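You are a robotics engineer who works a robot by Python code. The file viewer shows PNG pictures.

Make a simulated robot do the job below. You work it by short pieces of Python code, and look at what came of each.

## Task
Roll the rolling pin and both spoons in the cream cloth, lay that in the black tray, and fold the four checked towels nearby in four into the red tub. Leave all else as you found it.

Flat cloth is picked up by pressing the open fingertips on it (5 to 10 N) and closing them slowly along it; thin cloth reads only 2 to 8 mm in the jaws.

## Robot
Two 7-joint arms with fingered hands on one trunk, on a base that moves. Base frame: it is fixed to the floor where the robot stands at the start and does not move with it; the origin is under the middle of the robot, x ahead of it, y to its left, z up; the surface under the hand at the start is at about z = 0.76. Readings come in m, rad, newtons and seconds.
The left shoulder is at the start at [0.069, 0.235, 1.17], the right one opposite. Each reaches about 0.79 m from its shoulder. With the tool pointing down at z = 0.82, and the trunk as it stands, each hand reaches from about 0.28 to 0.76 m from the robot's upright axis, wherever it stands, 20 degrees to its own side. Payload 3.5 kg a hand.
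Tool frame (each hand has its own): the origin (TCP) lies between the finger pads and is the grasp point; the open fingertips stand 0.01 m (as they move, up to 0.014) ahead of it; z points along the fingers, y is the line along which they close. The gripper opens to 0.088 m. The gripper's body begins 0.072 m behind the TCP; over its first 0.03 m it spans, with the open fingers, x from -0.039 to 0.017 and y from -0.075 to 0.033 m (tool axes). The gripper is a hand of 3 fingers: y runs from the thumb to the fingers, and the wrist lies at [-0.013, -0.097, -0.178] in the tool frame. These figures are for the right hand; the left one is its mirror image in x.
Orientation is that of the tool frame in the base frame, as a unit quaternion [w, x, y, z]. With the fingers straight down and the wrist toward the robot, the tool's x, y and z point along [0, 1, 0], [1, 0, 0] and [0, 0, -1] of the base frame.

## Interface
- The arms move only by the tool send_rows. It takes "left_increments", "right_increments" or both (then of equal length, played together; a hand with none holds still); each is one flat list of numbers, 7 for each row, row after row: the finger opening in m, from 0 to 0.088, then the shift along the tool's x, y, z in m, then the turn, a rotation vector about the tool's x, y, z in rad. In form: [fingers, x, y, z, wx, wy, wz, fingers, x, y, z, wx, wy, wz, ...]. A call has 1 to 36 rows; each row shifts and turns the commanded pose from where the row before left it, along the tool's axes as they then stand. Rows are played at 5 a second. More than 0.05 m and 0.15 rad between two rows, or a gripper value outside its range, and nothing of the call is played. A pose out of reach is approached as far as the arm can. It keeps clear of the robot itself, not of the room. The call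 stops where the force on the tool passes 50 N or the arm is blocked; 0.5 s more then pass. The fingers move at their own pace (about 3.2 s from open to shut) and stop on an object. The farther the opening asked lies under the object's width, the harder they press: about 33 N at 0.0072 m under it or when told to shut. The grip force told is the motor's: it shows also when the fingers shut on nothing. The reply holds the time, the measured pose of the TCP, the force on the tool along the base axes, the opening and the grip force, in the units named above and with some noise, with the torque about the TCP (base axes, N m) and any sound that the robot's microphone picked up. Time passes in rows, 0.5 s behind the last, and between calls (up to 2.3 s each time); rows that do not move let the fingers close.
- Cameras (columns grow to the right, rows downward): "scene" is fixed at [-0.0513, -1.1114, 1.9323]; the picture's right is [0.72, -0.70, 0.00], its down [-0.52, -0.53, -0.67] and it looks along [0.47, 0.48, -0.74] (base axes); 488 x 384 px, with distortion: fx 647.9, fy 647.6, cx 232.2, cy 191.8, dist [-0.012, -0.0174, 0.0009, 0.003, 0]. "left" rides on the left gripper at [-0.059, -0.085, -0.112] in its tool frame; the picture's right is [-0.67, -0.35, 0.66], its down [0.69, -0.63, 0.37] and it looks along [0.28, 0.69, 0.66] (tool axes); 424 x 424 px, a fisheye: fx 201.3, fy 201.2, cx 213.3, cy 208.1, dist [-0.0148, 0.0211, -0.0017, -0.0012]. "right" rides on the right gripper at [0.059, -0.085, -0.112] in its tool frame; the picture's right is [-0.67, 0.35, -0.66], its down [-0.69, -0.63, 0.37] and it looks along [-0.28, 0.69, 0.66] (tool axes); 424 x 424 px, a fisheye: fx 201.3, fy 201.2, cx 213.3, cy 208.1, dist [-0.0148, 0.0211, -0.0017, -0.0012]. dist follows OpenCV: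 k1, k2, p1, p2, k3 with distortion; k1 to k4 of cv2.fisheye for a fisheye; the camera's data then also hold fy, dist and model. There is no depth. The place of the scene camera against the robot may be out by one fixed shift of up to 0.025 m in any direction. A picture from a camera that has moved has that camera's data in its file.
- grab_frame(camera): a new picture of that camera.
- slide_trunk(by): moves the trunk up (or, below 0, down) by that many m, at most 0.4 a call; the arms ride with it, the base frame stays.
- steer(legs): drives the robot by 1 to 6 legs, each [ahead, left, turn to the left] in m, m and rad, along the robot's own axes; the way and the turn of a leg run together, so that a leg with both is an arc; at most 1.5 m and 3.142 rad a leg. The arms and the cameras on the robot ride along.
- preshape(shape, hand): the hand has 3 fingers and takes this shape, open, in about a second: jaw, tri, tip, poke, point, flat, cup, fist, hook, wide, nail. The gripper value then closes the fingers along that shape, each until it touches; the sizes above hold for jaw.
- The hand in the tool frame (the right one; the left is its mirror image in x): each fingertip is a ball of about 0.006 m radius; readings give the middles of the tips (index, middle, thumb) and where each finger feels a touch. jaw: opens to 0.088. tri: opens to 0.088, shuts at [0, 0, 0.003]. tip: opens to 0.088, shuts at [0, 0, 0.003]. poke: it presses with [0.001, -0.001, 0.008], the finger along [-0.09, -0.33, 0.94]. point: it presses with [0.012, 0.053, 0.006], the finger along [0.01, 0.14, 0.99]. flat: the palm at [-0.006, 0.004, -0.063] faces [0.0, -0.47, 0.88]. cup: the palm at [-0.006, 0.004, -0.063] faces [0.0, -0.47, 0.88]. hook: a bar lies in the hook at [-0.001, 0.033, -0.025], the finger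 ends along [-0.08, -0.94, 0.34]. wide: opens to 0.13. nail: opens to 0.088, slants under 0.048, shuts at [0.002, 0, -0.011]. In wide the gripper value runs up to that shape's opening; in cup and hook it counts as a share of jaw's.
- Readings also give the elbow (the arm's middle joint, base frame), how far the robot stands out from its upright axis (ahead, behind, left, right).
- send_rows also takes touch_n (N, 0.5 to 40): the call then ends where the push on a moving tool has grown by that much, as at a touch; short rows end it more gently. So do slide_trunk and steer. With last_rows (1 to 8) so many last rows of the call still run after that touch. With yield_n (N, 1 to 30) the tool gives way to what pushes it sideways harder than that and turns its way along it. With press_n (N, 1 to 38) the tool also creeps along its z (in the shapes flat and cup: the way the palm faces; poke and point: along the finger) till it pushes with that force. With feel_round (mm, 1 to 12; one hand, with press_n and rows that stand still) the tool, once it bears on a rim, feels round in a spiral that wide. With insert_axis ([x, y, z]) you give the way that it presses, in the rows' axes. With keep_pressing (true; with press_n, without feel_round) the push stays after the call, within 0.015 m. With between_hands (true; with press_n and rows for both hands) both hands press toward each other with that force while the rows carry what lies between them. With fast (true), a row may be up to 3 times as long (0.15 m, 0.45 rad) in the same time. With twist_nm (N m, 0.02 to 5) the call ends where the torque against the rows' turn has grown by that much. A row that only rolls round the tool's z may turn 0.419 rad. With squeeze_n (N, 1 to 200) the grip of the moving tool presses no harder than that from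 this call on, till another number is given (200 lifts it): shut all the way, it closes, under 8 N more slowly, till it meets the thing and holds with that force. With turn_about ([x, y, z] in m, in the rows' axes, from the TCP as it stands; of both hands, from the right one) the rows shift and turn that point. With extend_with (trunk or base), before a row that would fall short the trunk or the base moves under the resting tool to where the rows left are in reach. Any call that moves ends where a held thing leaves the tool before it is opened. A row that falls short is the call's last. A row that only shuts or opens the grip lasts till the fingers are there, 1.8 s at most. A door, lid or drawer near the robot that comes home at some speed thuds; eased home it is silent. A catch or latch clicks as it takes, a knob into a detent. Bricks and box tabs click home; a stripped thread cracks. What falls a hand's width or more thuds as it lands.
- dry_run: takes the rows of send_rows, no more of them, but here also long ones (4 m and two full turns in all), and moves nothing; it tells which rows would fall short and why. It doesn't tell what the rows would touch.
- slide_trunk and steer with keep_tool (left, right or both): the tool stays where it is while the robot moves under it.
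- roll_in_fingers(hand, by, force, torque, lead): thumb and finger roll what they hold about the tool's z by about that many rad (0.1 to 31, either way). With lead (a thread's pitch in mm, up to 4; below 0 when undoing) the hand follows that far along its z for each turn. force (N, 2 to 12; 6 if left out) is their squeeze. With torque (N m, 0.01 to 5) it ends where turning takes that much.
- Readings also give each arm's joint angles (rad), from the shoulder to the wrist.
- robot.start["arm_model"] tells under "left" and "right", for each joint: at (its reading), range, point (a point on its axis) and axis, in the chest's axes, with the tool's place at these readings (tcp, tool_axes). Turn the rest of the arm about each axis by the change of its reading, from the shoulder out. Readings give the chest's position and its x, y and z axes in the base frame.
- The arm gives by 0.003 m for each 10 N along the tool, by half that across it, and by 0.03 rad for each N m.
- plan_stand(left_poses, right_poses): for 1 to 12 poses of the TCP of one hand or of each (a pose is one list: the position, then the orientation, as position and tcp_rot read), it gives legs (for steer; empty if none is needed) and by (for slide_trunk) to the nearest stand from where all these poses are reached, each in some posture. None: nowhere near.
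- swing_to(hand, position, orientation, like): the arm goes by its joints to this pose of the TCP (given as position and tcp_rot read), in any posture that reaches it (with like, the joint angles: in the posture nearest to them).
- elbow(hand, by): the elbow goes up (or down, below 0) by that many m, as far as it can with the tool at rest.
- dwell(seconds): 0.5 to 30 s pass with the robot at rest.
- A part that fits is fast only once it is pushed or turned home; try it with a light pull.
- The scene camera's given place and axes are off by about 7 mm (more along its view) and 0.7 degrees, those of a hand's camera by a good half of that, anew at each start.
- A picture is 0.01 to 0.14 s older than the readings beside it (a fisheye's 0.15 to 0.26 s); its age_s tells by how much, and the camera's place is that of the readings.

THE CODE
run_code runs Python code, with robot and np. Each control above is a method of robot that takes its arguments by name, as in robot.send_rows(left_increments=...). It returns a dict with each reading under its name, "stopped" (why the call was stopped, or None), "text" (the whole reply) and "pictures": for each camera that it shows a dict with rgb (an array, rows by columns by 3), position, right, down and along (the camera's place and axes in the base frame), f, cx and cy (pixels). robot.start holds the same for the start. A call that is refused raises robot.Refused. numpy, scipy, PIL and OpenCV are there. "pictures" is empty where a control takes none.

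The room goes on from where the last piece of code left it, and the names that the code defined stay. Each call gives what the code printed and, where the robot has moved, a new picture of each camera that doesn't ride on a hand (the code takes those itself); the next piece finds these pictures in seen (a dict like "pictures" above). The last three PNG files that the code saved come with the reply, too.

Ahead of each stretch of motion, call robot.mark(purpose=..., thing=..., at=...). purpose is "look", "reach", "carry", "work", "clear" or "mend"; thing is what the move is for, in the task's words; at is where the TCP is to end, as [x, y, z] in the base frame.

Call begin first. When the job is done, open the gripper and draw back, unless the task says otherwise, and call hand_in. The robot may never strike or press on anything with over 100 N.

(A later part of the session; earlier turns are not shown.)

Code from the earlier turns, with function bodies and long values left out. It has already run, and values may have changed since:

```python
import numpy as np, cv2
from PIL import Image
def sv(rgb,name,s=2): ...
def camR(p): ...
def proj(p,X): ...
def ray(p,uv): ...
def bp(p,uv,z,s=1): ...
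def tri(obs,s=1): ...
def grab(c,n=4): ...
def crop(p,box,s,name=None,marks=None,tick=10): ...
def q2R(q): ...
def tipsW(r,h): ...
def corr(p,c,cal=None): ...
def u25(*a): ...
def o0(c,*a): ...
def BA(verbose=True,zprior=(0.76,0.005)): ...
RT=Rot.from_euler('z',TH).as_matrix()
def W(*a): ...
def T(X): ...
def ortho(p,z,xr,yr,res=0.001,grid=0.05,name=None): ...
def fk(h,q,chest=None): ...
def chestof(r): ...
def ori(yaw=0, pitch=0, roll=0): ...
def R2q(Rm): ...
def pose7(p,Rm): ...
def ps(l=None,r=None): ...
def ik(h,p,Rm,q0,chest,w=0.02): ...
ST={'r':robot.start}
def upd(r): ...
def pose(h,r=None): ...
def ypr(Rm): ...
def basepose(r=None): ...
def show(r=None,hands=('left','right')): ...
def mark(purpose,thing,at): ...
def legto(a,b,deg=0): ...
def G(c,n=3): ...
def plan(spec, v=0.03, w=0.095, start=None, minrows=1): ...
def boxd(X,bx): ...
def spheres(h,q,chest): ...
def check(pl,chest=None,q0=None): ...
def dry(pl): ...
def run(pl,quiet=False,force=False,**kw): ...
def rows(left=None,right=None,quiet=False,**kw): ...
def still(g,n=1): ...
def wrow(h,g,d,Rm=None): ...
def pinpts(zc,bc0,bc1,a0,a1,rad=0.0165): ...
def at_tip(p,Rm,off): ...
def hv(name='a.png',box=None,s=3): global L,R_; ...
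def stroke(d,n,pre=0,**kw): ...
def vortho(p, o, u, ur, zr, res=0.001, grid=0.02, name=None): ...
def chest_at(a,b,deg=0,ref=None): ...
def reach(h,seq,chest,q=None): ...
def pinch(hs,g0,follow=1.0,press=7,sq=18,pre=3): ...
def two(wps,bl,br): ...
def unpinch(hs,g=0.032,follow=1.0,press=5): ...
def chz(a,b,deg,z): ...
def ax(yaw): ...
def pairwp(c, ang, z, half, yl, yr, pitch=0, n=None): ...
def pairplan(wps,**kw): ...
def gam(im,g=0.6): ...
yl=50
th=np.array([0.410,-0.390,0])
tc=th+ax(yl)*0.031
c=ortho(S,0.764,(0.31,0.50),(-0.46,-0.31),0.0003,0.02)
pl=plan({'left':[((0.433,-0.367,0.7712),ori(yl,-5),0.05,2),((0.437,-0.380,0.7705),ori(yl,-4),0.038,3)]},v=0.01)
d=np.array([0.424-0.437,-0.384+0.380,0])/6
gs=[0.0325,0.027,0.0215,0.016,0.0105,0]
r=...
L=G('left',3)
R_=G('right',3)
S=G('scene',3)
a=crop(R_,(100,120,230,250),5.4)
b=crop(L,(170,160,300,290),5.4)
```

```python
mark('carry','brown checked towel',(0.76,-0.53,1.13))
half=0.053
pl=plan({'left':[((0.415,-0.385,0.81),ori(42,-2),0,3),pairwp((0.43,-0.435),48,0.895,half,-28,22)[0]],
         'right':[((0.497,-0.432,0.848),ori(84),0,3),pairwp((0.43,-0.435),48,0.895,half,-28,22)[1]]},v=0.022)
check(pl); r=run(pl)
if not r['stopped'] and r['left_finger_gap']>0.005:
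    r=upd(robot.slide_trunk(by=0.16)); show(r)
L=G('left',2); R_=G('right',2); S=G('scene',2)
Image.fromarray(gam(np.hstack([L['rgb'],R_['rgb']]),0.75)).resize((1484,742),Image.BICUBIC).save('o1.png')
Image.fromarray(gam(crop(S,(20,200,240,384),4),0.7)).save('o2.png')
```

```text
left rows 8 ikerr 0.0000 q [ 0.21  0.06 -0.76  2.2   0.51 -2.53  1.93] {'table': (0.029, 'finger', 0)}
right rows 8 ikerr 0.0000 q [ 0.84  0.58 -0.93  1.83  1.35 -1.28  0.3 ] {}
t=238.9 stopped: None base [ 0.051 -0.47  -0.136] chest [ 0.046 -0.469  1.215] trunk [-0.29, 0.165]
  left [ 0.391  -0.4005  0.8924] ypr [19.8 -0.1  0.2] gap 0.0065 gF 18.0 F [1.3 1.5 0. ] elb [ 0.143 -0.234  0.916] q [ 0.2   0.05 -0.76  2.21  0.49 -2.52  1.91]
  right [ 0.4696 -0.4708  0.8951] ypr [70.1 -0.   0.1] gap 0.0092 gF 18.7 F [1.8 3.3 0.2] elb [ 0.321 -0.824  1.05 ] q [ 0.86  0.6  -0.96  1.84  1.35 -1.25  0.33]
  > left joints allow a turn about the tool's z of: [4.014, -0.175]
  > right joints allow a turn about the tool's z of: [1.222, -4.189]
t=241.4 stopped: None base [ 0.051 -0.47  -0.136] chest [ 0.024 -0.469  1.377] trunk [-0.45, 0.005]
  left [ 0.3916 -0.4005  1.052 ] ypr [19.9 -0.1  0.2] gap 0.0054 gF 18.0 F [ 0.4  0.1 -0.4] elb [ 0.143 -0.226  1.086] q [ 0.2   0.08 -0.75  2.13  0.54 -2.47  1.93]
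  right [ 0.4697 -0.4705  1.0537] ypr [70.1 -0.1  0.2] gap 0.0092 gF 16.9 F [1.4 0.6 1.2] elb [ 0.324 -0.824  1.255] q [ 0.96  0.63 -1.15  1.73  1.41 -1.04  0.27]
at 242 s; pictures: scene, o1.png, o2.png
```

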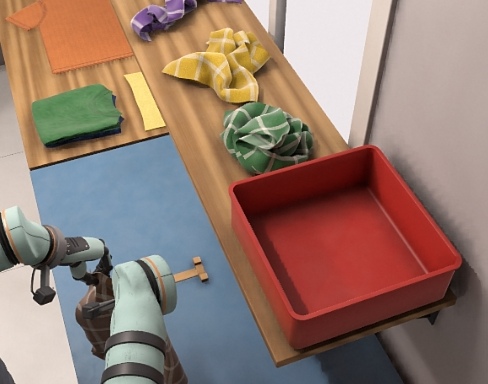

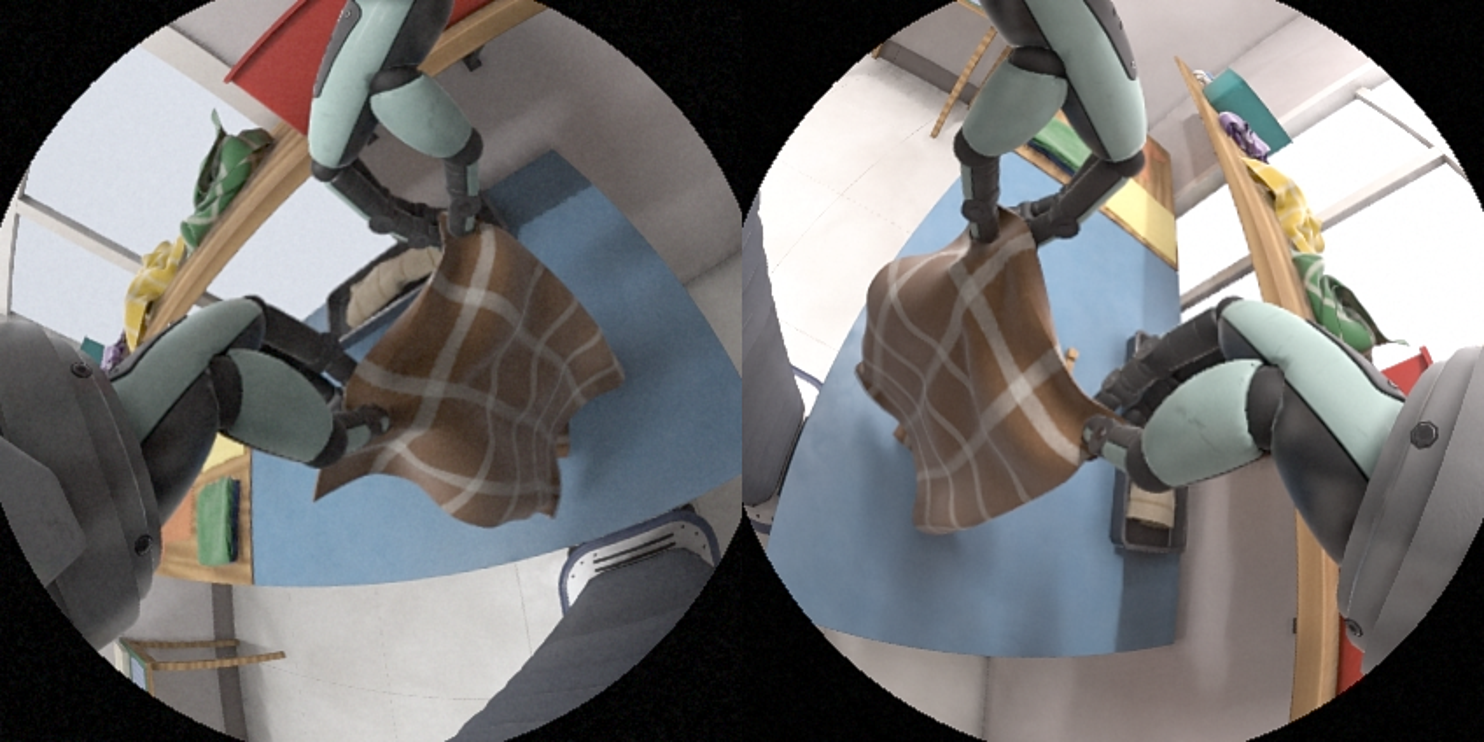

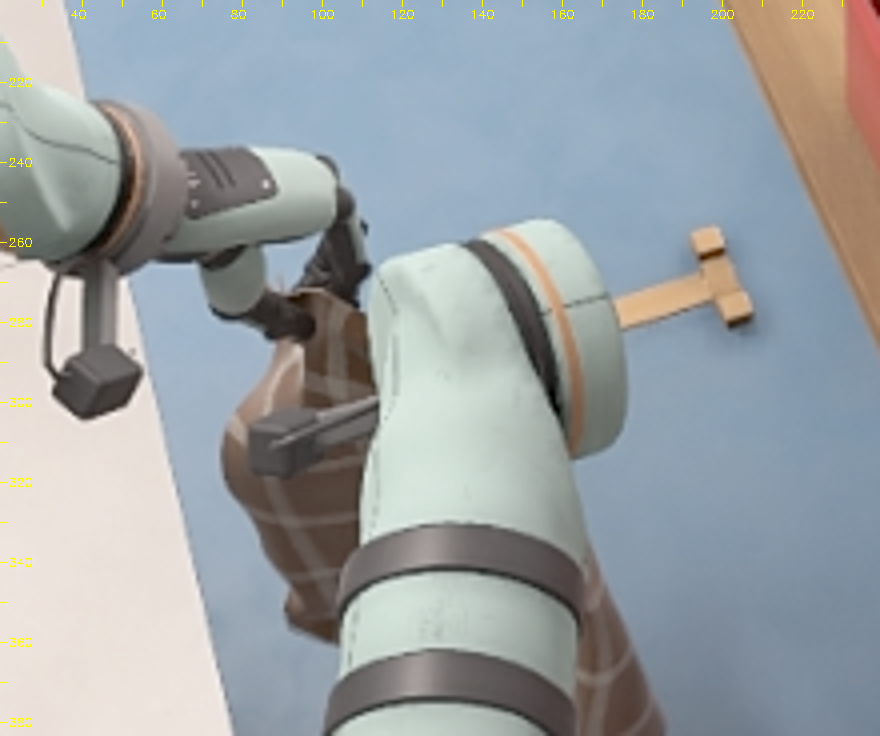

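```python
def pairpath(wps,start,**kw):
    X=[pairwp(*w) for w in wps]; return plan({'left':[x[0] for x in X],'right':[x[1] for x in X]},start=start,**kw)
def endof(pl): return {h:(d['P'][-1],d['R'][-1]) for h,d in pl.items()}
def qend(pl,chest,q0=None):
    out={}
    for h,d in pl.items():
        q=np.array((q0 or {}).get(h,ST['r'][h+'_joint angles']))
        for k in list(range(0,len(d['P']),3))+[len(d['P'])-1]: q,ep,er=ik(h,W(d['P'][k]),RT@d['R'][k],q,chest)
        out[h]=q
    return out
ch=chestof(ST['r'])
p1=pairplan([((0.45,-0.455),25,1.17,half,-30,20,15),((0.49,-0.46),0,1.36,half,-32,18,38),((0.58,-0.46),0,1.49,half,-32,18,55)],v=0.035,w=0.11)
print(dry(p1)); check(p1); q1=qend(p1,ch)
for base in [(0.08,-0.53,0),(0.09,-0.53,0)]:
    ch2=chest_at(*base); st={h:(p+[base[0]-0.051,base[1]+0.47,0],Rm) for h,(p,Rm) in endof(p1).items()}
    cb=-0.535
    for wps in [[((0.72,cb),0,1.48,half,-32,18,55),((0.78,cb),0,1.37,half,-32,18,42)],
            [((0.74,cb),0,1.30,half,-32,18,36),((0.65,cb),0,1.235,half,-30,18,28)],
            [((0.71,cb),0,1.215,half,-28,18,22),((0.755,cb),0,1.17,half,-26,18,15),((0.768,cb),0,1.125,half,-24,18,10)]]:
        p2=pairpath(wps,st); check(p2,ch2,q1 if wps[0][2]>1.4 else q2); q2=qend(p2,ch2,q1 if wps[0][2]>1.4 else q2); st=endof(p2)
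```

```text
every row is in reach
left rows 15 ikerr 0.0000 q [ 1.15  0.46 -0.35  2.02  0.79 -1.69  0.72] {}
right rows 15 ikerr 0.0000 q [ 1.34  0.68 -0.7   2.02  0.74 -1.72  1.34] {}
left rows 8 ikerr 0.0000 q [ 1.25  0.37 -0.5   1.2   0.7  -1.02  0.37] {}
right rows 8 ikerr 0.0000 q [ 1.36  0.56 -0.87  1.27  0.62 -1.01  1.02] {}
left rows 7 ikerr 0.0000 q [ 0.84  0.37 -0.52  1.77  0.71 -1.47  0.71] {}
right rows 7 ikerr 0.0000 q [ 1.04  0.65 -0.89  1.82  0.72 -1.43  1.32] {}
left rows 6 ikerr 0.0001 q [ 1.18  0.15 -0.51  0.66  0.84 -0.99  0.33] {'tubN': (0.008, 'cam', 6), 'tubF': (0.044, 'finger', 6), 'tubL': (0.007, 'wrist', 6)}
right rows 6 ikerr 0.0001 q [ 1.23  0.3  -0.9   0.75  1.01 -0.93  0.64] {'tubN': (0.011, 'cam', 6), 'tubF': (0.042, 'finger', 6), 'tubR': (0.004, 'wrist', 6)}
left rows 8 ikerr 0.0000 q [ 1.22  0.38 -0.49  1.27  0.69 -1.07  0.41] {}
right rows 8 ikerr 0.0000 q [ 1.34  0.58 -0.87  1.34  0.62 -1.06  1.05] {}
left rows 7 ikerr 0.0000 q [ 0.82  0.37 -0.52  1.81  0.72 -1.5   0.74] {}
right rows 7 ikerr 0.0000 q [ 1.03  0.66 -0.89  1.86  0.72 -1.47  1.34] {}
left rows 6 ikerr 0.0000 q [ 1.12  0.18 -0.52  0.78  0.82 -1.05  0.4 ] {'tubN': (0.008, 'cam', 6), 'tubF': (0.044, 'finger', 6), 'tubL': (0.007, 'wrist', 6)}
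right rows 6 ikerr 0.0000 q [ 1.2   0.34 -0.91  0.85  0.99 -0.97  0.71] {'tubN': (0.011, 'cam', 6), 'tubF': (0.042, 'finger', 6), 'tubR': (0.004, 'wrist', 6)}
at 244 s; pictures: scene
```

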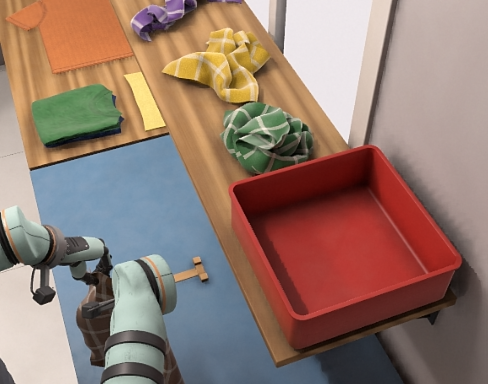

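```python
p1=pairplan([((0.44,-0.455),25,1.17,half,-32,20,15),((0.47,-0.46),0,1.36,half,-36,16,38),((0.55,-0.465),0,1.49,half,-36,16,55)],v=0.033,w=0.11)
r=run(p1,quiet=True)
if not r['stopped']:
    r=upd(robot.steer(legs=[legto(0.08,-0.53,0)])); show(r)
L=G('left',2); R_=G('right',2); S=G('scene',2)
Image.fromarray(gam(np.hstack([L['rgb'],R_['rgb']]),0.75)).resize((1484,742),Image.BICUBIC).save('o1.png')
Image.fromarray(gam(S['rgb'],0.8)).resize((1220,960),Image.BICUBIC).save('o2.png')
```

```text
t=250.4 stopped: None base [ 0.083 -0.523  0.036] chest [ 0.057 -0.535  1.375] trunk [-0.45, 0.005]
  left [ 0.5842 -0.4777  1.4891] ypr [-51.6  41.   39.8] gap 0.0054 gF 17.7 F [-0.9 -0.7  0.9] elb [ 0.394 -0.239  1.301] q [ 1.15  0.41 -0.29  2.12  0.89 -1.84  0.68]
  right [ 0.5831 -0.5847  1.4898] ypr [ 26.1  52.  -20.7] gap 0.0092 gF 18.2 F [ 0.2  2.6 -2. ] elb [ 0.391 -0.876  1.401] q [ 1.4   0.74 -0.75  2.14  0.85 -1.88  1.54]
at 251 s; pictures: scene, o1.png, o2.png
```

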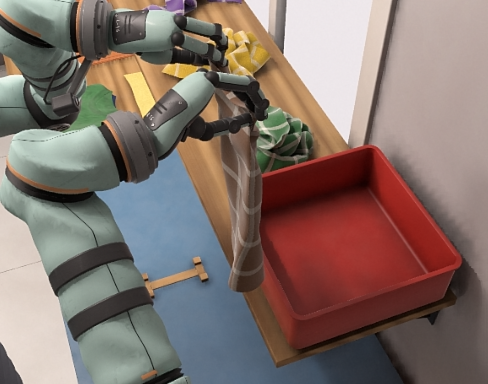

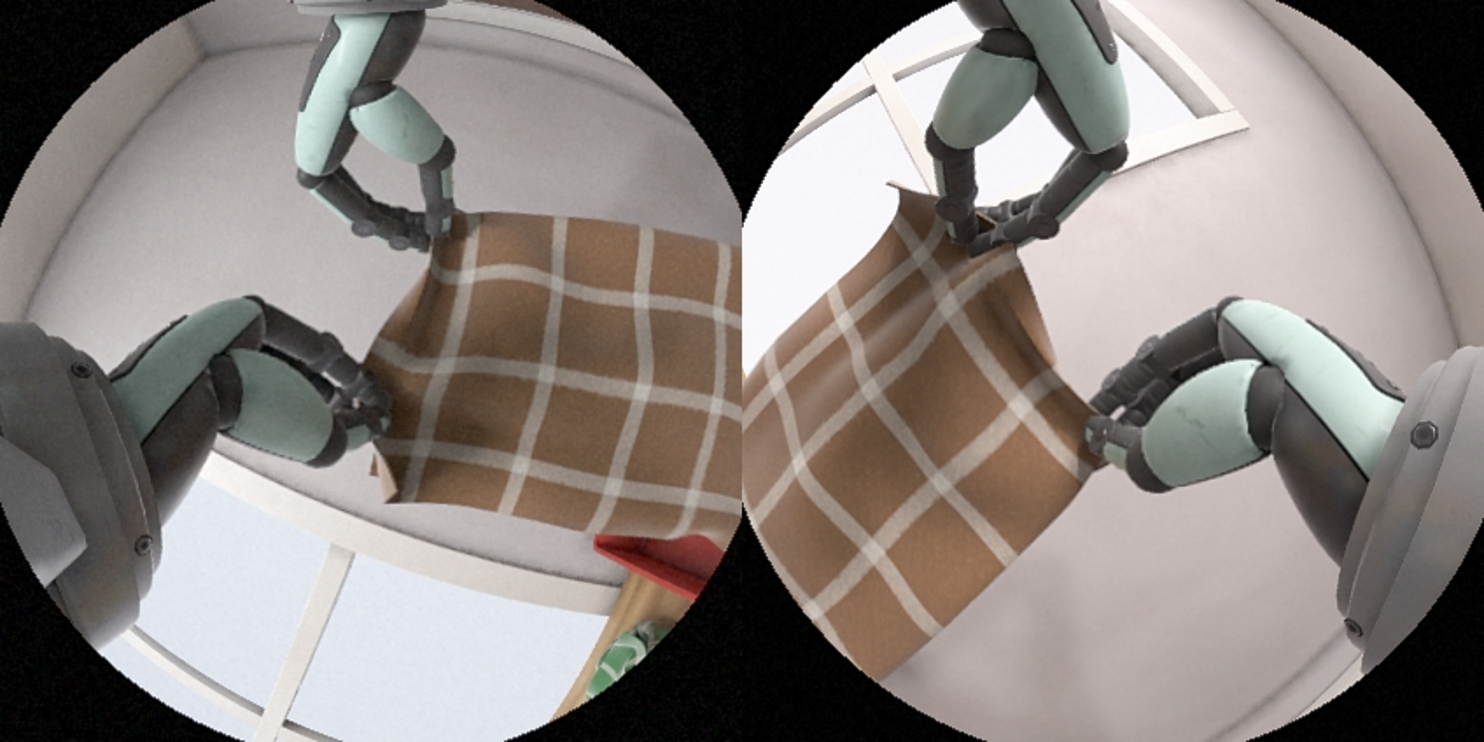

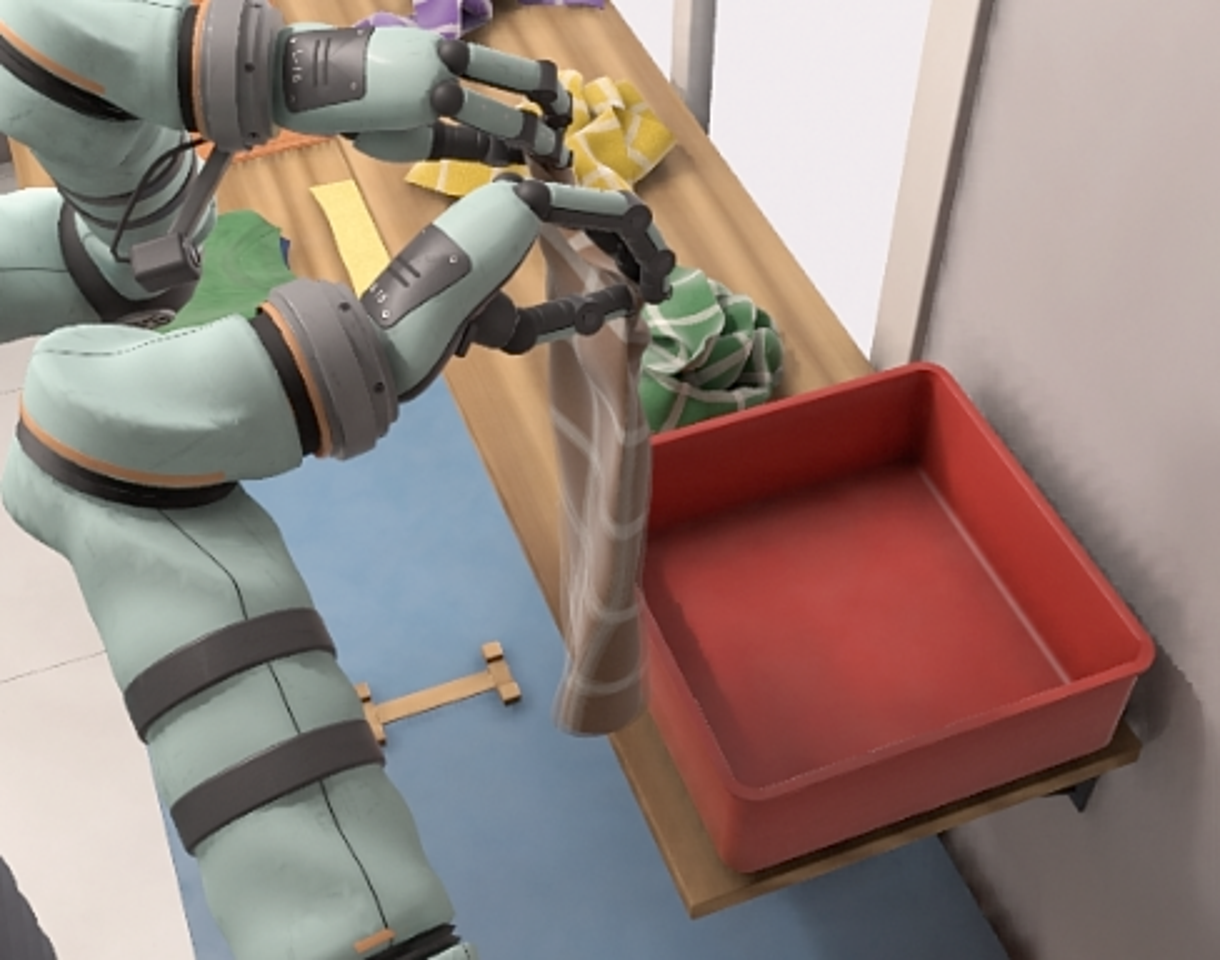

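```python
L=G('left',1); R_=G('right',1); S=G('scene',1)
a=vortho(L,(0.578,0),(0,-1),(0.38,0.68),(1.18,1.54),0.0006,0.02); b=vortho(R_,(0.578,0),(0,-1),(0.38,0.68),(1.18,1.54),0.0006,0.02)
c=vortho(S,(0,-0.61),(1,0),(0.48,0.70),(1.18,1.54),0.0006,0.02)
Image.fromarray(gam(np.hstack([a,b,c]),0.75)).save('o1.png')
```

```text
at 253 s; pictures: o1.png
```

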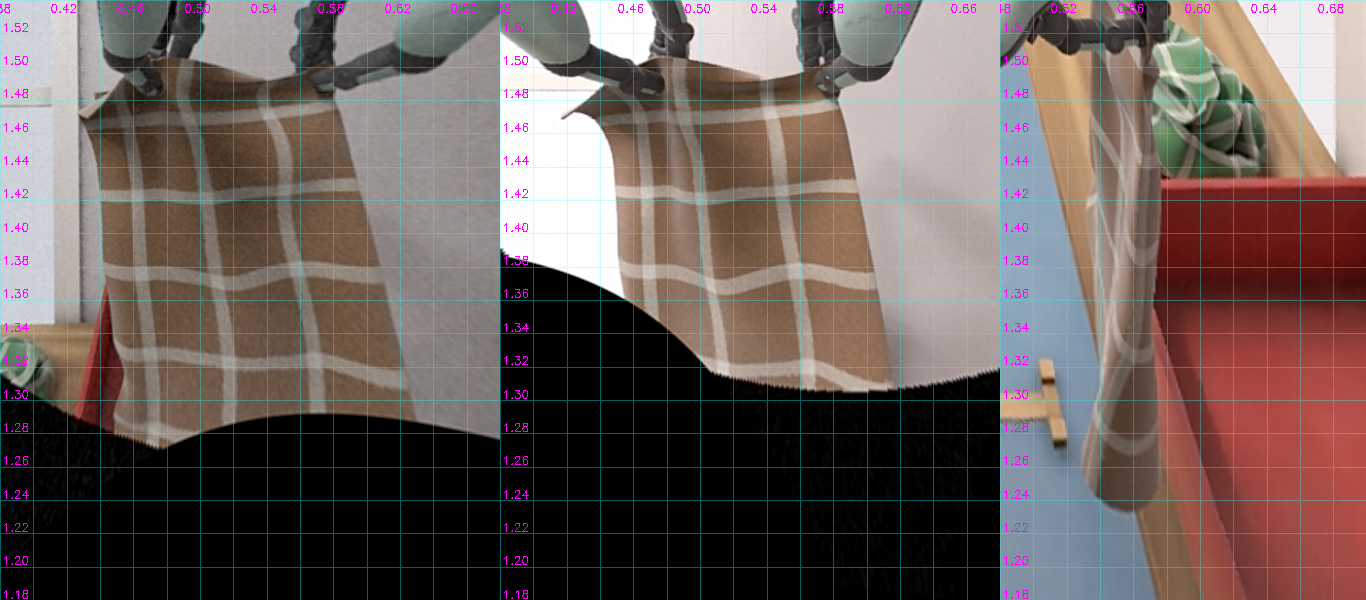

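```python
cb=-0.528
p2=pairplan([((0.70,cb),0,1.487,half,-36,16,55),((0.80,cb),0,1.44,half,-36,16,53),((0.818,cb),0,1.37,half,-36,16,50,4),((0.80,cb),0,1.338,half,-36,16,47,3),((0.745,cb-0.004),0,1.288,half,-35,15,40,4)],v=0.028)
check(p2); r=run(p2)
L=G('left',2); R_=G('right',2); S=G('scene',2)
Image.fromarray(gam(np.hstack([L['rgb'],R_['rgb']]),0.75)).resize((1484,742),Image.BICUBIC).save('o1.png')
Image.fromarray(gam(crop(S,(200,80,488,384),3.4),0.75)).save('o2.png')
```

```text
left rows 20 ikerr 0.0000 q [ 0.99  0.34 -0.43  1.44  0.63 -1.08  0.32] {}
right rows 20 ikerr 0.0000 q [ 1.23  0.59 -0.99  1.48  0.48 -1.14  1.33] {}
t=259.7 stopped: None base [ 0.083 -0.523  0.036] chest [ 0.055 -0.527  1.375] trunk [-0.45, 0.005]
  left [ 0.7424 -0.4717  1.289 ] ypr [-42.3  32.   25.8] gap 0.0054 gF 17.8 F [ 0.8 -0.5  0.8] elb [ 0.372 -0.247  1.244] q [ 0.98  0.34 -0.42  1.46  0.63 -1.1   0.32]
  right [ 0.7414 -0.5785  1.2896] ypr [ 19.6  38.4 -12.5] gap 0.0089 gF 18.1 F [1.7 3.3 0.8] elb [ 0.393 -0.849  1.325] q [ 1.22  0.59 -0.97  1.5   0.49 -1.16  1.32]
  > left joints allow a turn about the tool's z of: [1.571, -1.047]
  > right joints allow a turn about the tool's z of: [1.396, -0.698]
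at 260 s; pictures: scene, o1.png, o2.png
```

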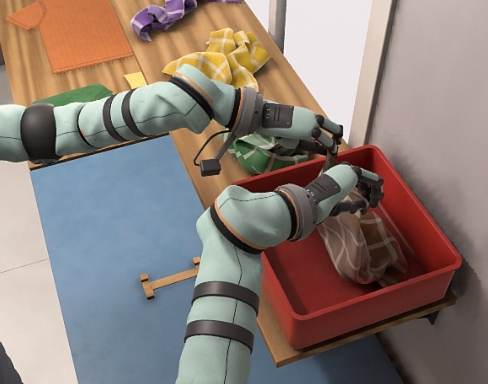

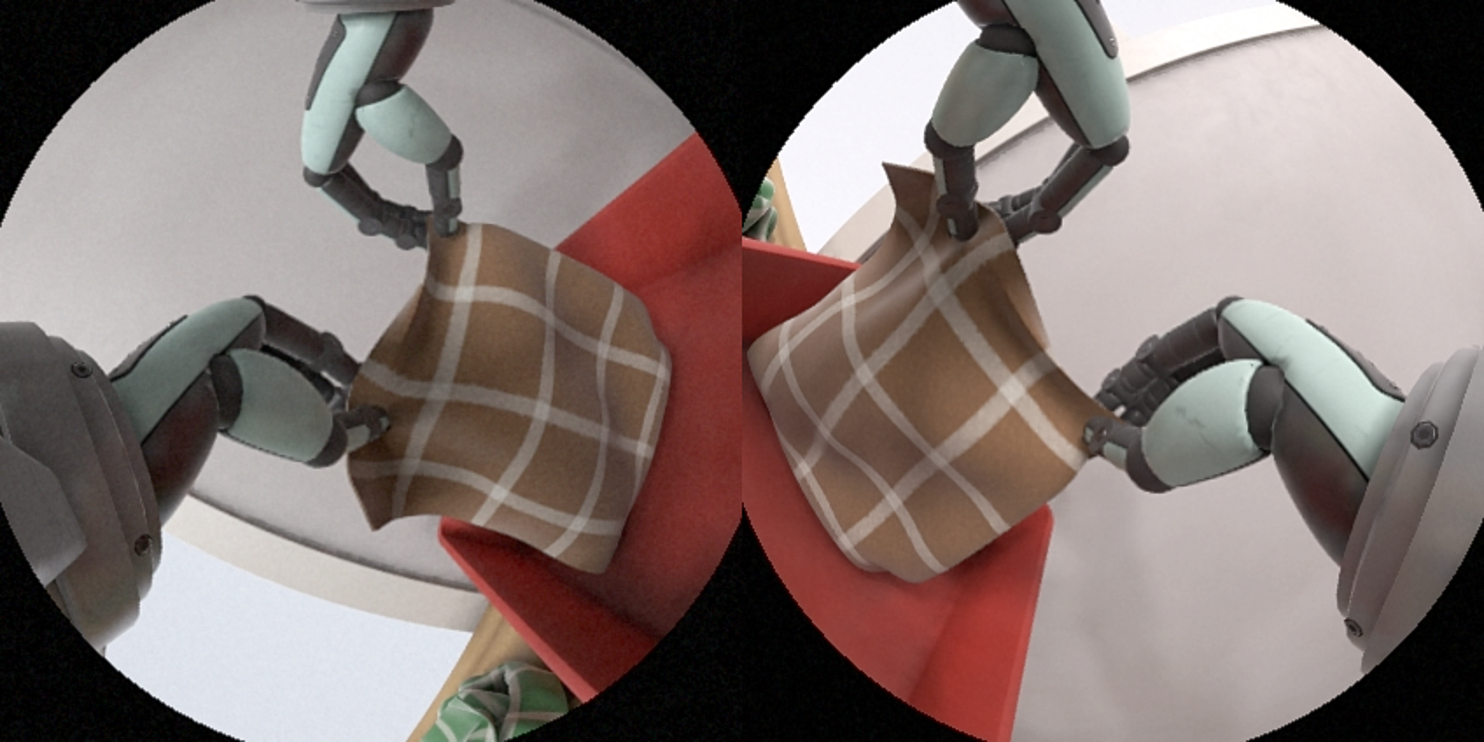

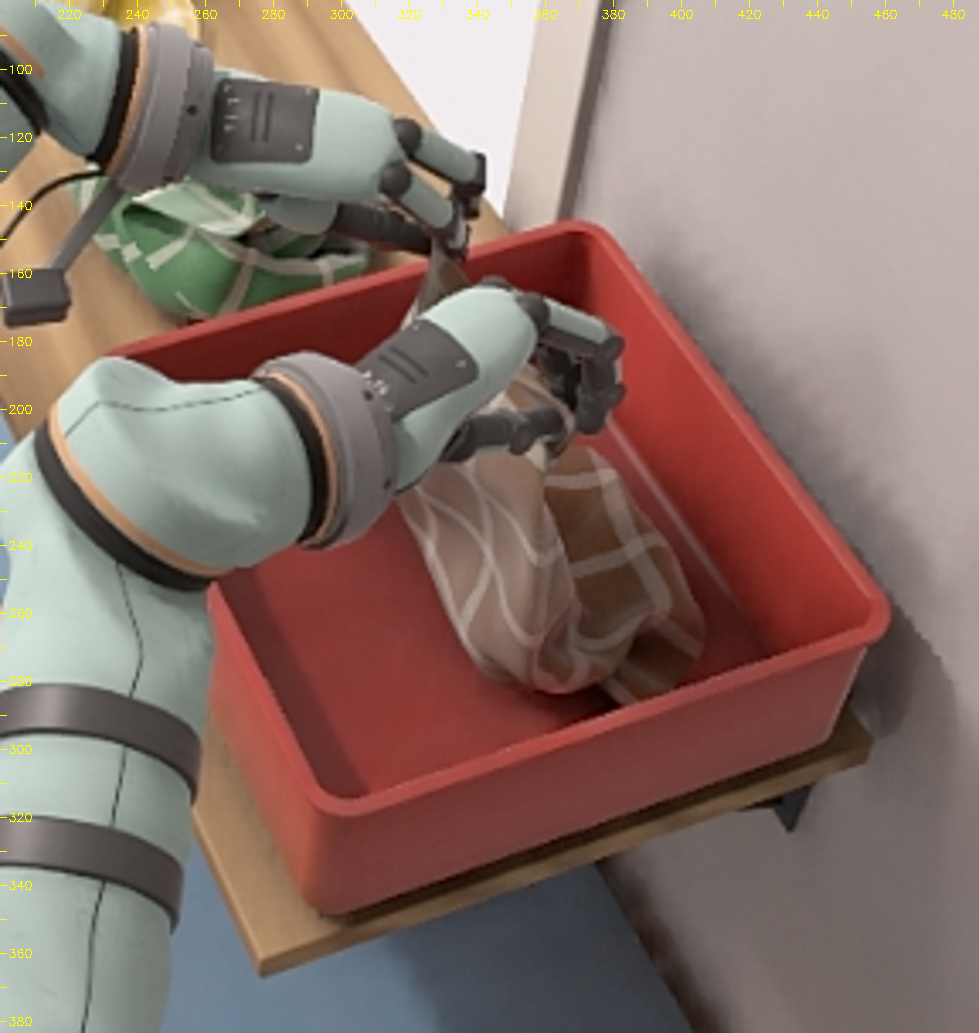

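```python
S=G('scene',4)
a=ortho(S,1.11,(0.60,0.89),(-0.68,-0.39),0.0004,0.02)
Image.fromarray(gam(a,0.7)).save('o1.png')
Image.fromarray(gam(crop(S,(310,190,430,300),8),0.7)).save('o2.png')
```

```text
at 260 s; pictures: o1.png, o2.png
```

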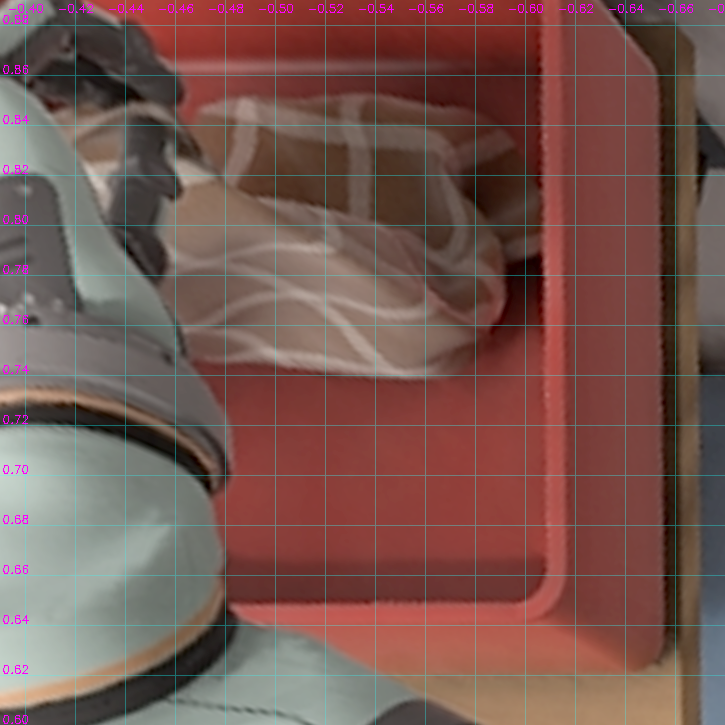

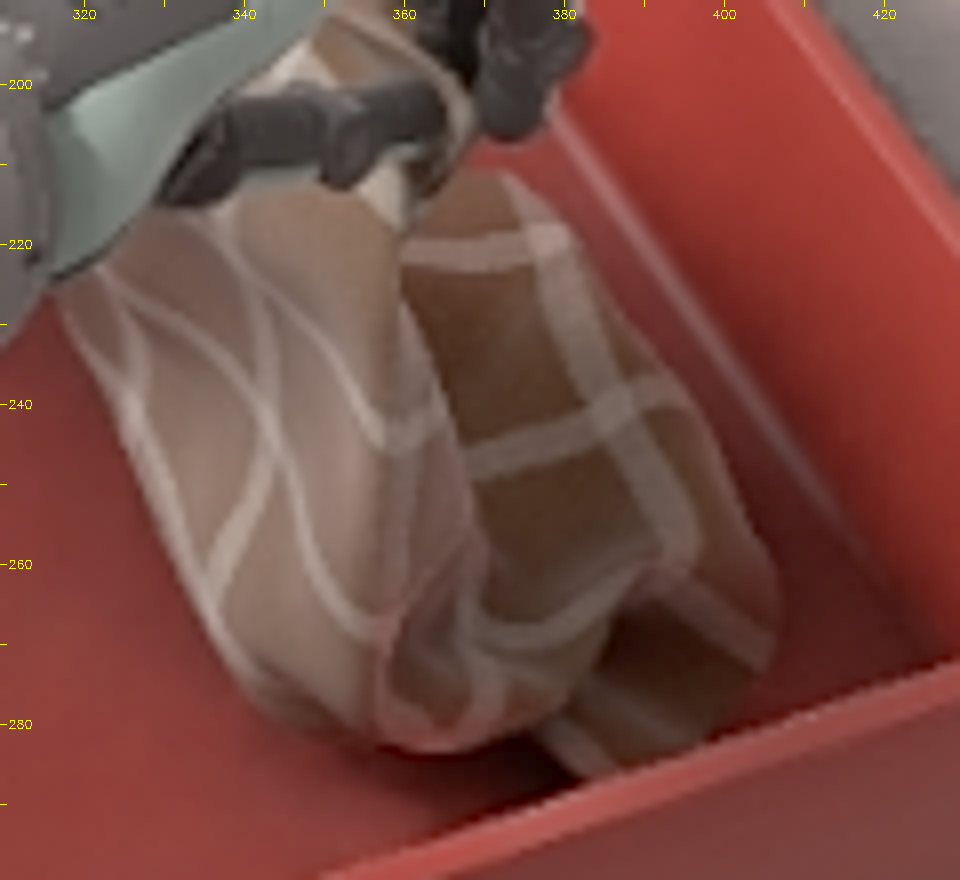

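```python
mark('work','brown checked towel',(0.77,-0.55,1.128))
p2=pairplan([((0.69,cb-0.01),0,1.262,half,-34,14,33),((0.638,cb-0.014),0,1.238,half,-32,13,27,3)],v=0.022)
check(p2); r=run(p2)
L=G('left',2); R_=G('right',2); S=G('scene',3)
Image.fromarray(gam(np.hstack([L['rgb'],R_['rgb']]),0.75)).resize((1484,742),Image.BICUBIC).save('o1.png')
a=ortho(S,1.11,(0.60,0.89),(-0.68,-0.39),0.0004,0.02); b=crop(S,(270,160,430,320),725/160)
Image.fromarray(gam(np.hstack([a,b[:725]]),0.7)).save('o2.png')
```

```text
left rows 6 ikerr 0.0000 q [ 0.79  0.25 -0.42  1.81  0.72 -1.58  0.62] {}
right rows 6 ikerr 0.0000 q [ 1.07  0.7  -0.93  1.89  0.77 -1.54  1.5 ] {}
t=261.7 stopped: None base [ 0.083 -0.523  0.036] chest [ 0.054 -0.528  1.376] trunk [-0.45, 0.005]
  left [ 0.6378 -0.4896  1.2389] ypr [-34.8  22.7  14.9] gap 0.0054 gF 18.0 F [ 0.6 -0.3 -0.6] elb [ 0.336 -0.255  1.191] q [ 0.79  0.26 -0.42  1.82  0.73 -1.59  0.62]
  right [ 0.6379 -0.5954  1.2381] ypr [14.3 26.2 -6.6] gap 0.0089 gF 18.1 F [1.  2.2 0.3] elb [ 0.368 -0.888  1.294] q [ 1.06  0.68 -0.92  1.89  0.76 -1.57  1.49]
  > left joints allow a turn about the tool's z of: [4.014, -0.873]
  > right joints allow a turn about the tool's z of: [1.222, -4.363]
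at 262 s; pictures: scene, o1.png, o2.png
```

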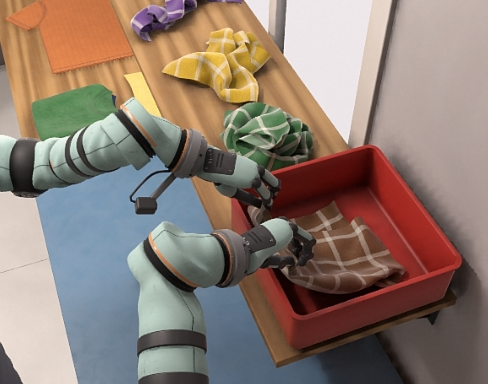

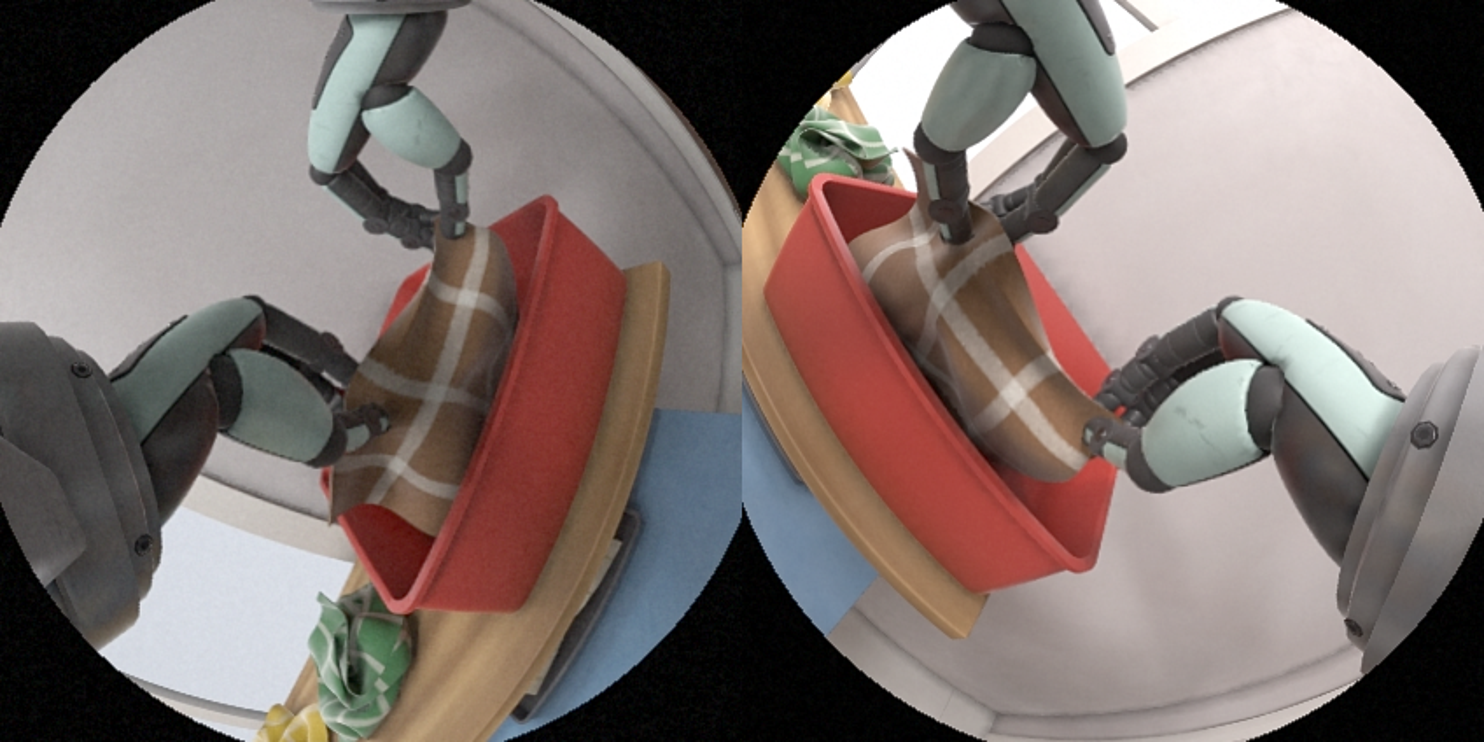

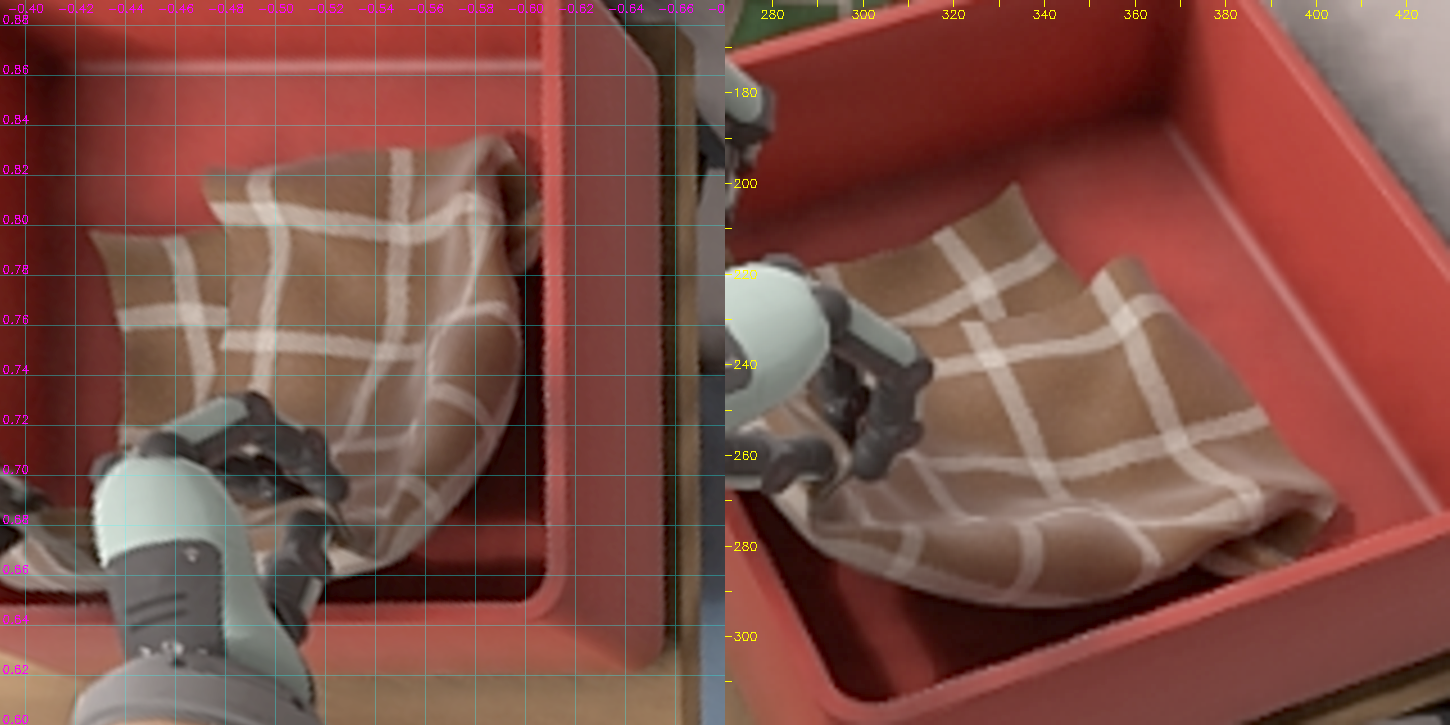

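```python
cb=-0.543
p2=pairplan([((0.695,cb),0,1.222,half,-32,13,22),((0.755,cb),0,1.19,half,-32,13,13),((0.783,cb),0,1.155,half,-32,13,7),((0.790,cb),0,1.134,half,-32,13,4,2)],v=0.02)
check(p2); r=run(p2)
L=G('left',2); R_=G('right',2); S=G('scene',3)
Image.fromarray(gam(np.hstack([L['rgb'],R_['rgb']]),0.75)).resize((1484,742),Image.BICUBIC).save('o1.png')
a=ortho(L,1.12,(0.62,0.87),(-0.66,-0.40),0.0004,0.02); b=ortho(R_,1.12,(0.62,0.87),(-0.66,-0.40),0.0004,0.02)
Image.fromarray(gam(np.hstack([a,b]),0.7)).save('o2.png')
```

```text
left rows 11 ikerr 0.0147 q [ 1.4   0.07 -0.43  0.19  1.09 -0.88 -0.13] {'tubN': (0.029, 'cam', 11), 'tubF': (0.034, 'finger', 9), 'tubL': (0.019, 'wrist', 11)}
right rows 11 ikerr 0.0042 q [ 1.42  0.12 -0.86  0.2   1.23 -0.86  0.36] {'wall': (0.049, 'finger', 11), 'tubN': (0.046, 'cam', 11), 'tubF': (0.019, 'finger', 11), 'tubR': (0.018, 'wrist', 11)}
NOT RUN: left hand would fall short: row 9, 10, 11 (row 9: the arm is stretched; short by 0.006 m and 0.017 rad; the last pose is in reach with the trunk moved by -0.15 m; with extend_with the robot looks for a place from which the rows are in reach)
right hand would fall short: row 11 (row 11: the arm is stretched; short by 0.007 m and 0.017 rad; the last pose is in reach with the trunk moved by -0.05 m; with extend_with the robot looks for a place from which the rows are in reach)
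Traceback (most recent call last):
  File "code112", line 4, in <module>
    check(p2); r=run(p2)
                 ~~~^^^^
  File "code11", line 72, in run
    if 'every row is in reach' not in t: print('NOT RUN:',t); raise Exception('out of reach')
                                                              ^^^^^^^^^^^^^^^^^^^^^^^^^^^^^^^
Exception: out of reach
at 262 s; pictures: scene
```

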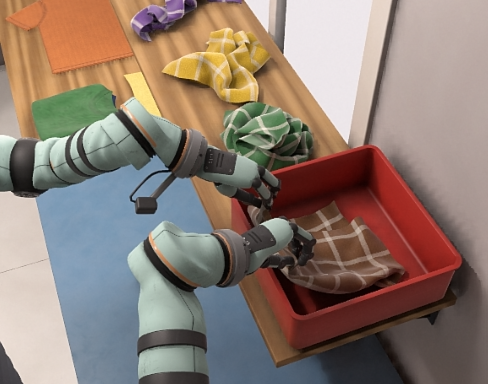

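```python
p2=pairplan([((0.695,cb),0,1.222,half,-30,13,23),((0.755,cb),0,1.19,half,-28,13,17),((0.782,cb),0,1.156,half,-27,13,13),((0.788,cb),0,1.135,half,-26,13,12,2)],v=0.02)
check(p2); r=run(p2)
L=G('left',2); R_=G('right',2); S=G('scene',3)
Image.fromarray(gam(np.hstack([L['rgb'],R_['rgb']]),0.75)).resize((1484,742),Image.BICUBIC).save('o1.png')
a=ortho(L,1.12,(0.62,0.87),(-0.66,-0.40),0.0004,0.02); b=ortho(R_,1.12,(0.62,0.87),(-0.66,-0.40),0.0004,0.02)
Image.fromarray(gam(np.hstack([a,b]),0.7)).save('o2.png')
```

```text
left rows 11 ikerr 0.0001 q [ 1.31  0.07 -0.39  0.36  0.82 -0.83  0.09] {'tubN': (0.025, 'cam', 11), 'tubF': (0.026, 'finger', 11), 'tubL': (0.017, 'wrist', 11)}
right rows 11 ikerr 0.0000 q [ 1.28  0.28 -0.96  0.64  0.99 -0.87  0.71] {'tubN': (0.031, 'cam', 11), 'tubF': (0.022, 'finger', 11), 'tubR': (0.009, 'wrist', 11)}
t=265.3 stopped: None base [ 0.083 -0.523  0.036] chest [ 0.055 -0.527  1.375] trunk [-0.45, 0.005]
  left [ 0.7904 -0.4913  1.1347] ypr [-26.9  10.7   5.5] gap 0.0054 gF 18.6 F [-1.5  0.3  0.6] elb [ 0.398 -0.346  1.317] q [ 1.3   0.1  -0.47  0.41  0.88 -0.85  0.13]
  right [ 0.7879 -0.5958  1.1353] ypr [13.2 12.  -2.8] gap 0.0089 gF 18.3 F [2.  2.7 0.8] elb [ 0.403 -0.764  1.315] q [ 1.28  0.31 -0.99  0.71  0.98 -0.89  0.78]
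  > left joints allow a turn about the tool's z of: [0.0, -0.524]
  > right joints allow a turn about the tool's z of: [0.524, -0.175]
at 265 s; pictures: scene, o1.png, o2.png
```

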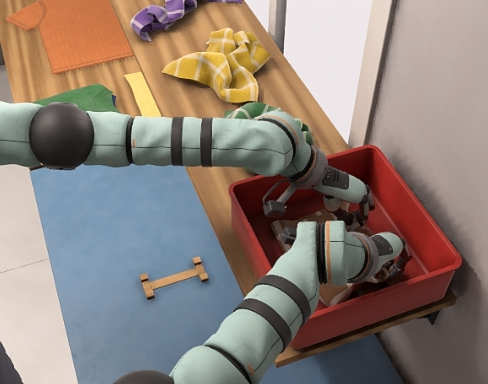

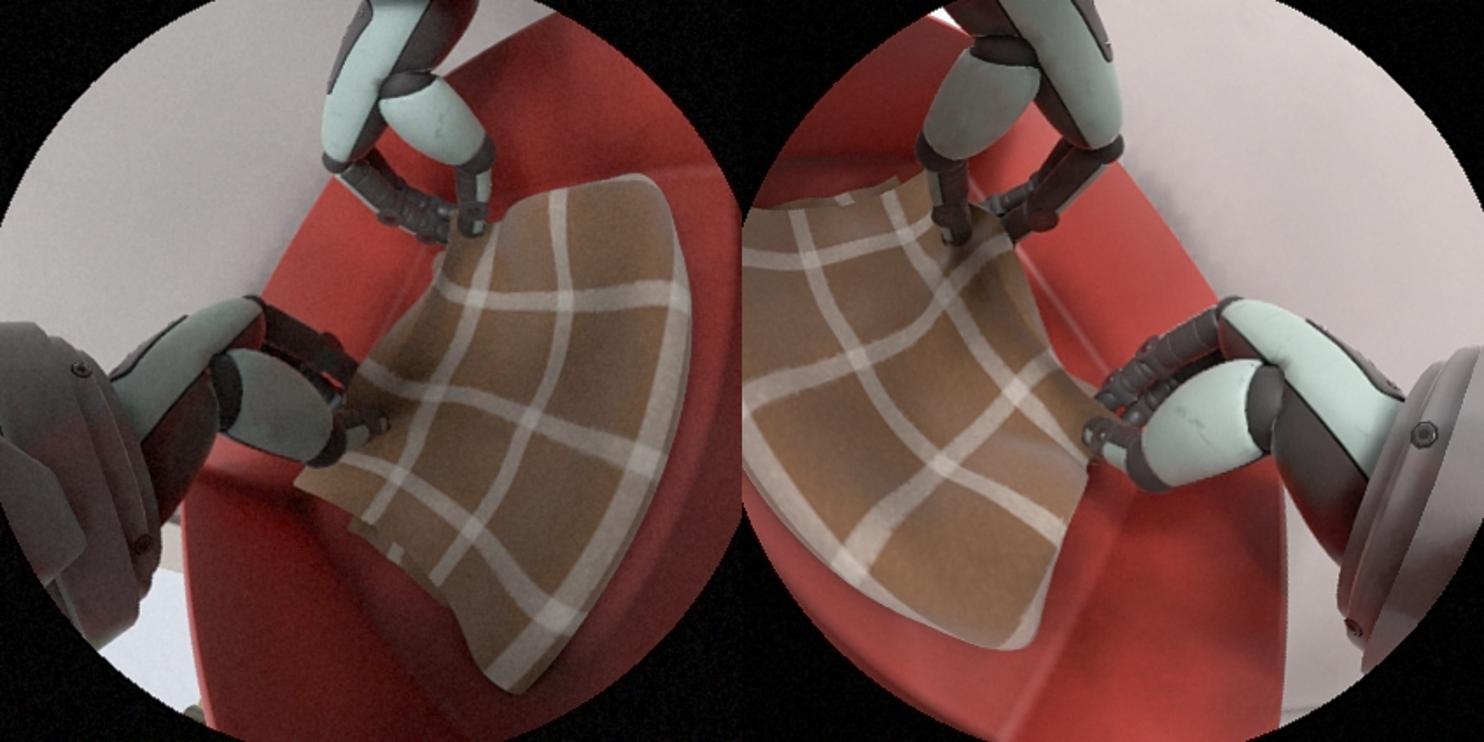

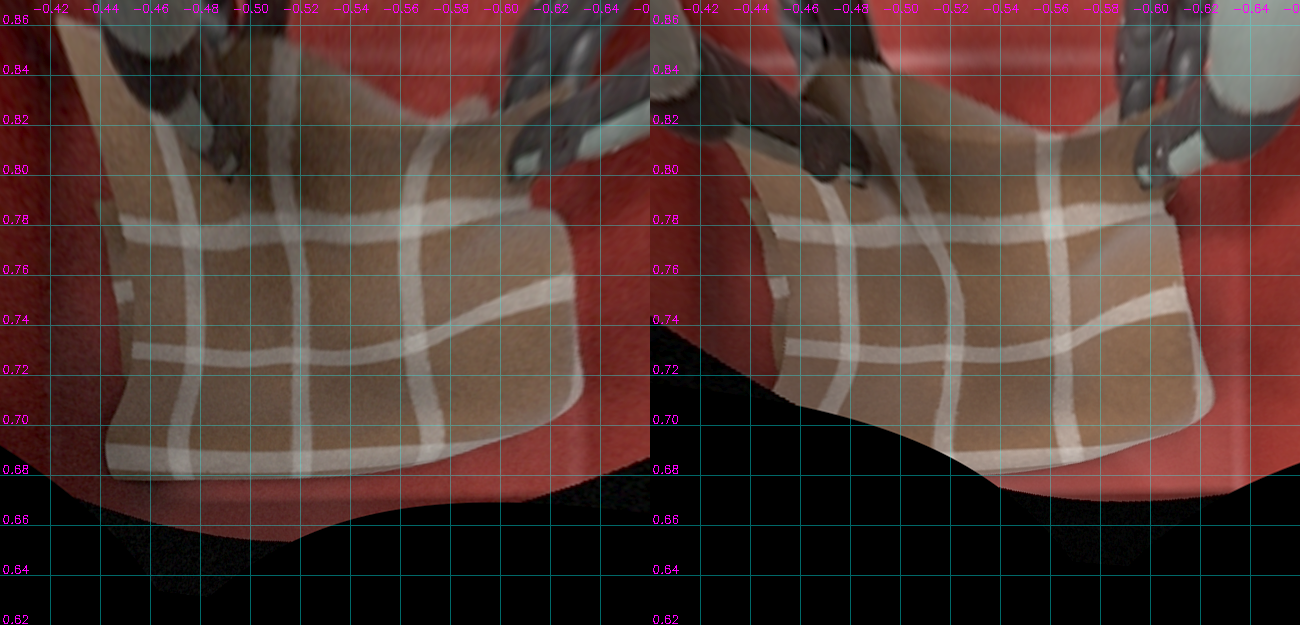

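```python
mark('clear','brown checked towel',(0.68,-0.54,1.29))
n=6; g=0.036
r=rows(left=[wrow('left',g,(0.004/n,0,0))]*n+still(g,1),right=[wrow('right',g,(0.008/n,0,0))]*n+still(g,1))
L=G('left',1); R_=G('right',1)
Image.fromarray(gam(np.hstack([L['rgb'],R_['rgb']]),0.75)).resize((1484,742),Image.BICUBIC).save('o1.png')
```

```text
t=267.3 stopped: None base [ 0.083 -0.523  0.036] chest [ 0.055 -0.527  1.375] trunk [-0.45, 0.005]
  left [ 0.7942 -0.4909  1.1345] ypr [-26.9  10.7   5.4] gap 0.0362 gF 0.0 F [-1.3  2.6  1.8] elb [ 0.399 -0.363  1.338] q [ 1.38  0.06 -0.44  0.23  0.92 -0.76  0.01]
  right [ 0.7966 -0.5959  1.1354] ypr [13.2 12.  -2.8] gap 0.0362 gF 0.0 F [-0.6  1.7  0.4] elb [ 0.404 -0.747  1.321] q [ 1.31  0.26 -0.98  0.58  1.01 -0.84  0.68]
  > left joints allow a turn about the tool's z of: [0.0, 0.0]
  > right joints allow a turn about the tool's z of: [0.524, -0.175]
at 267 s; pictures: scene, o1.png
```

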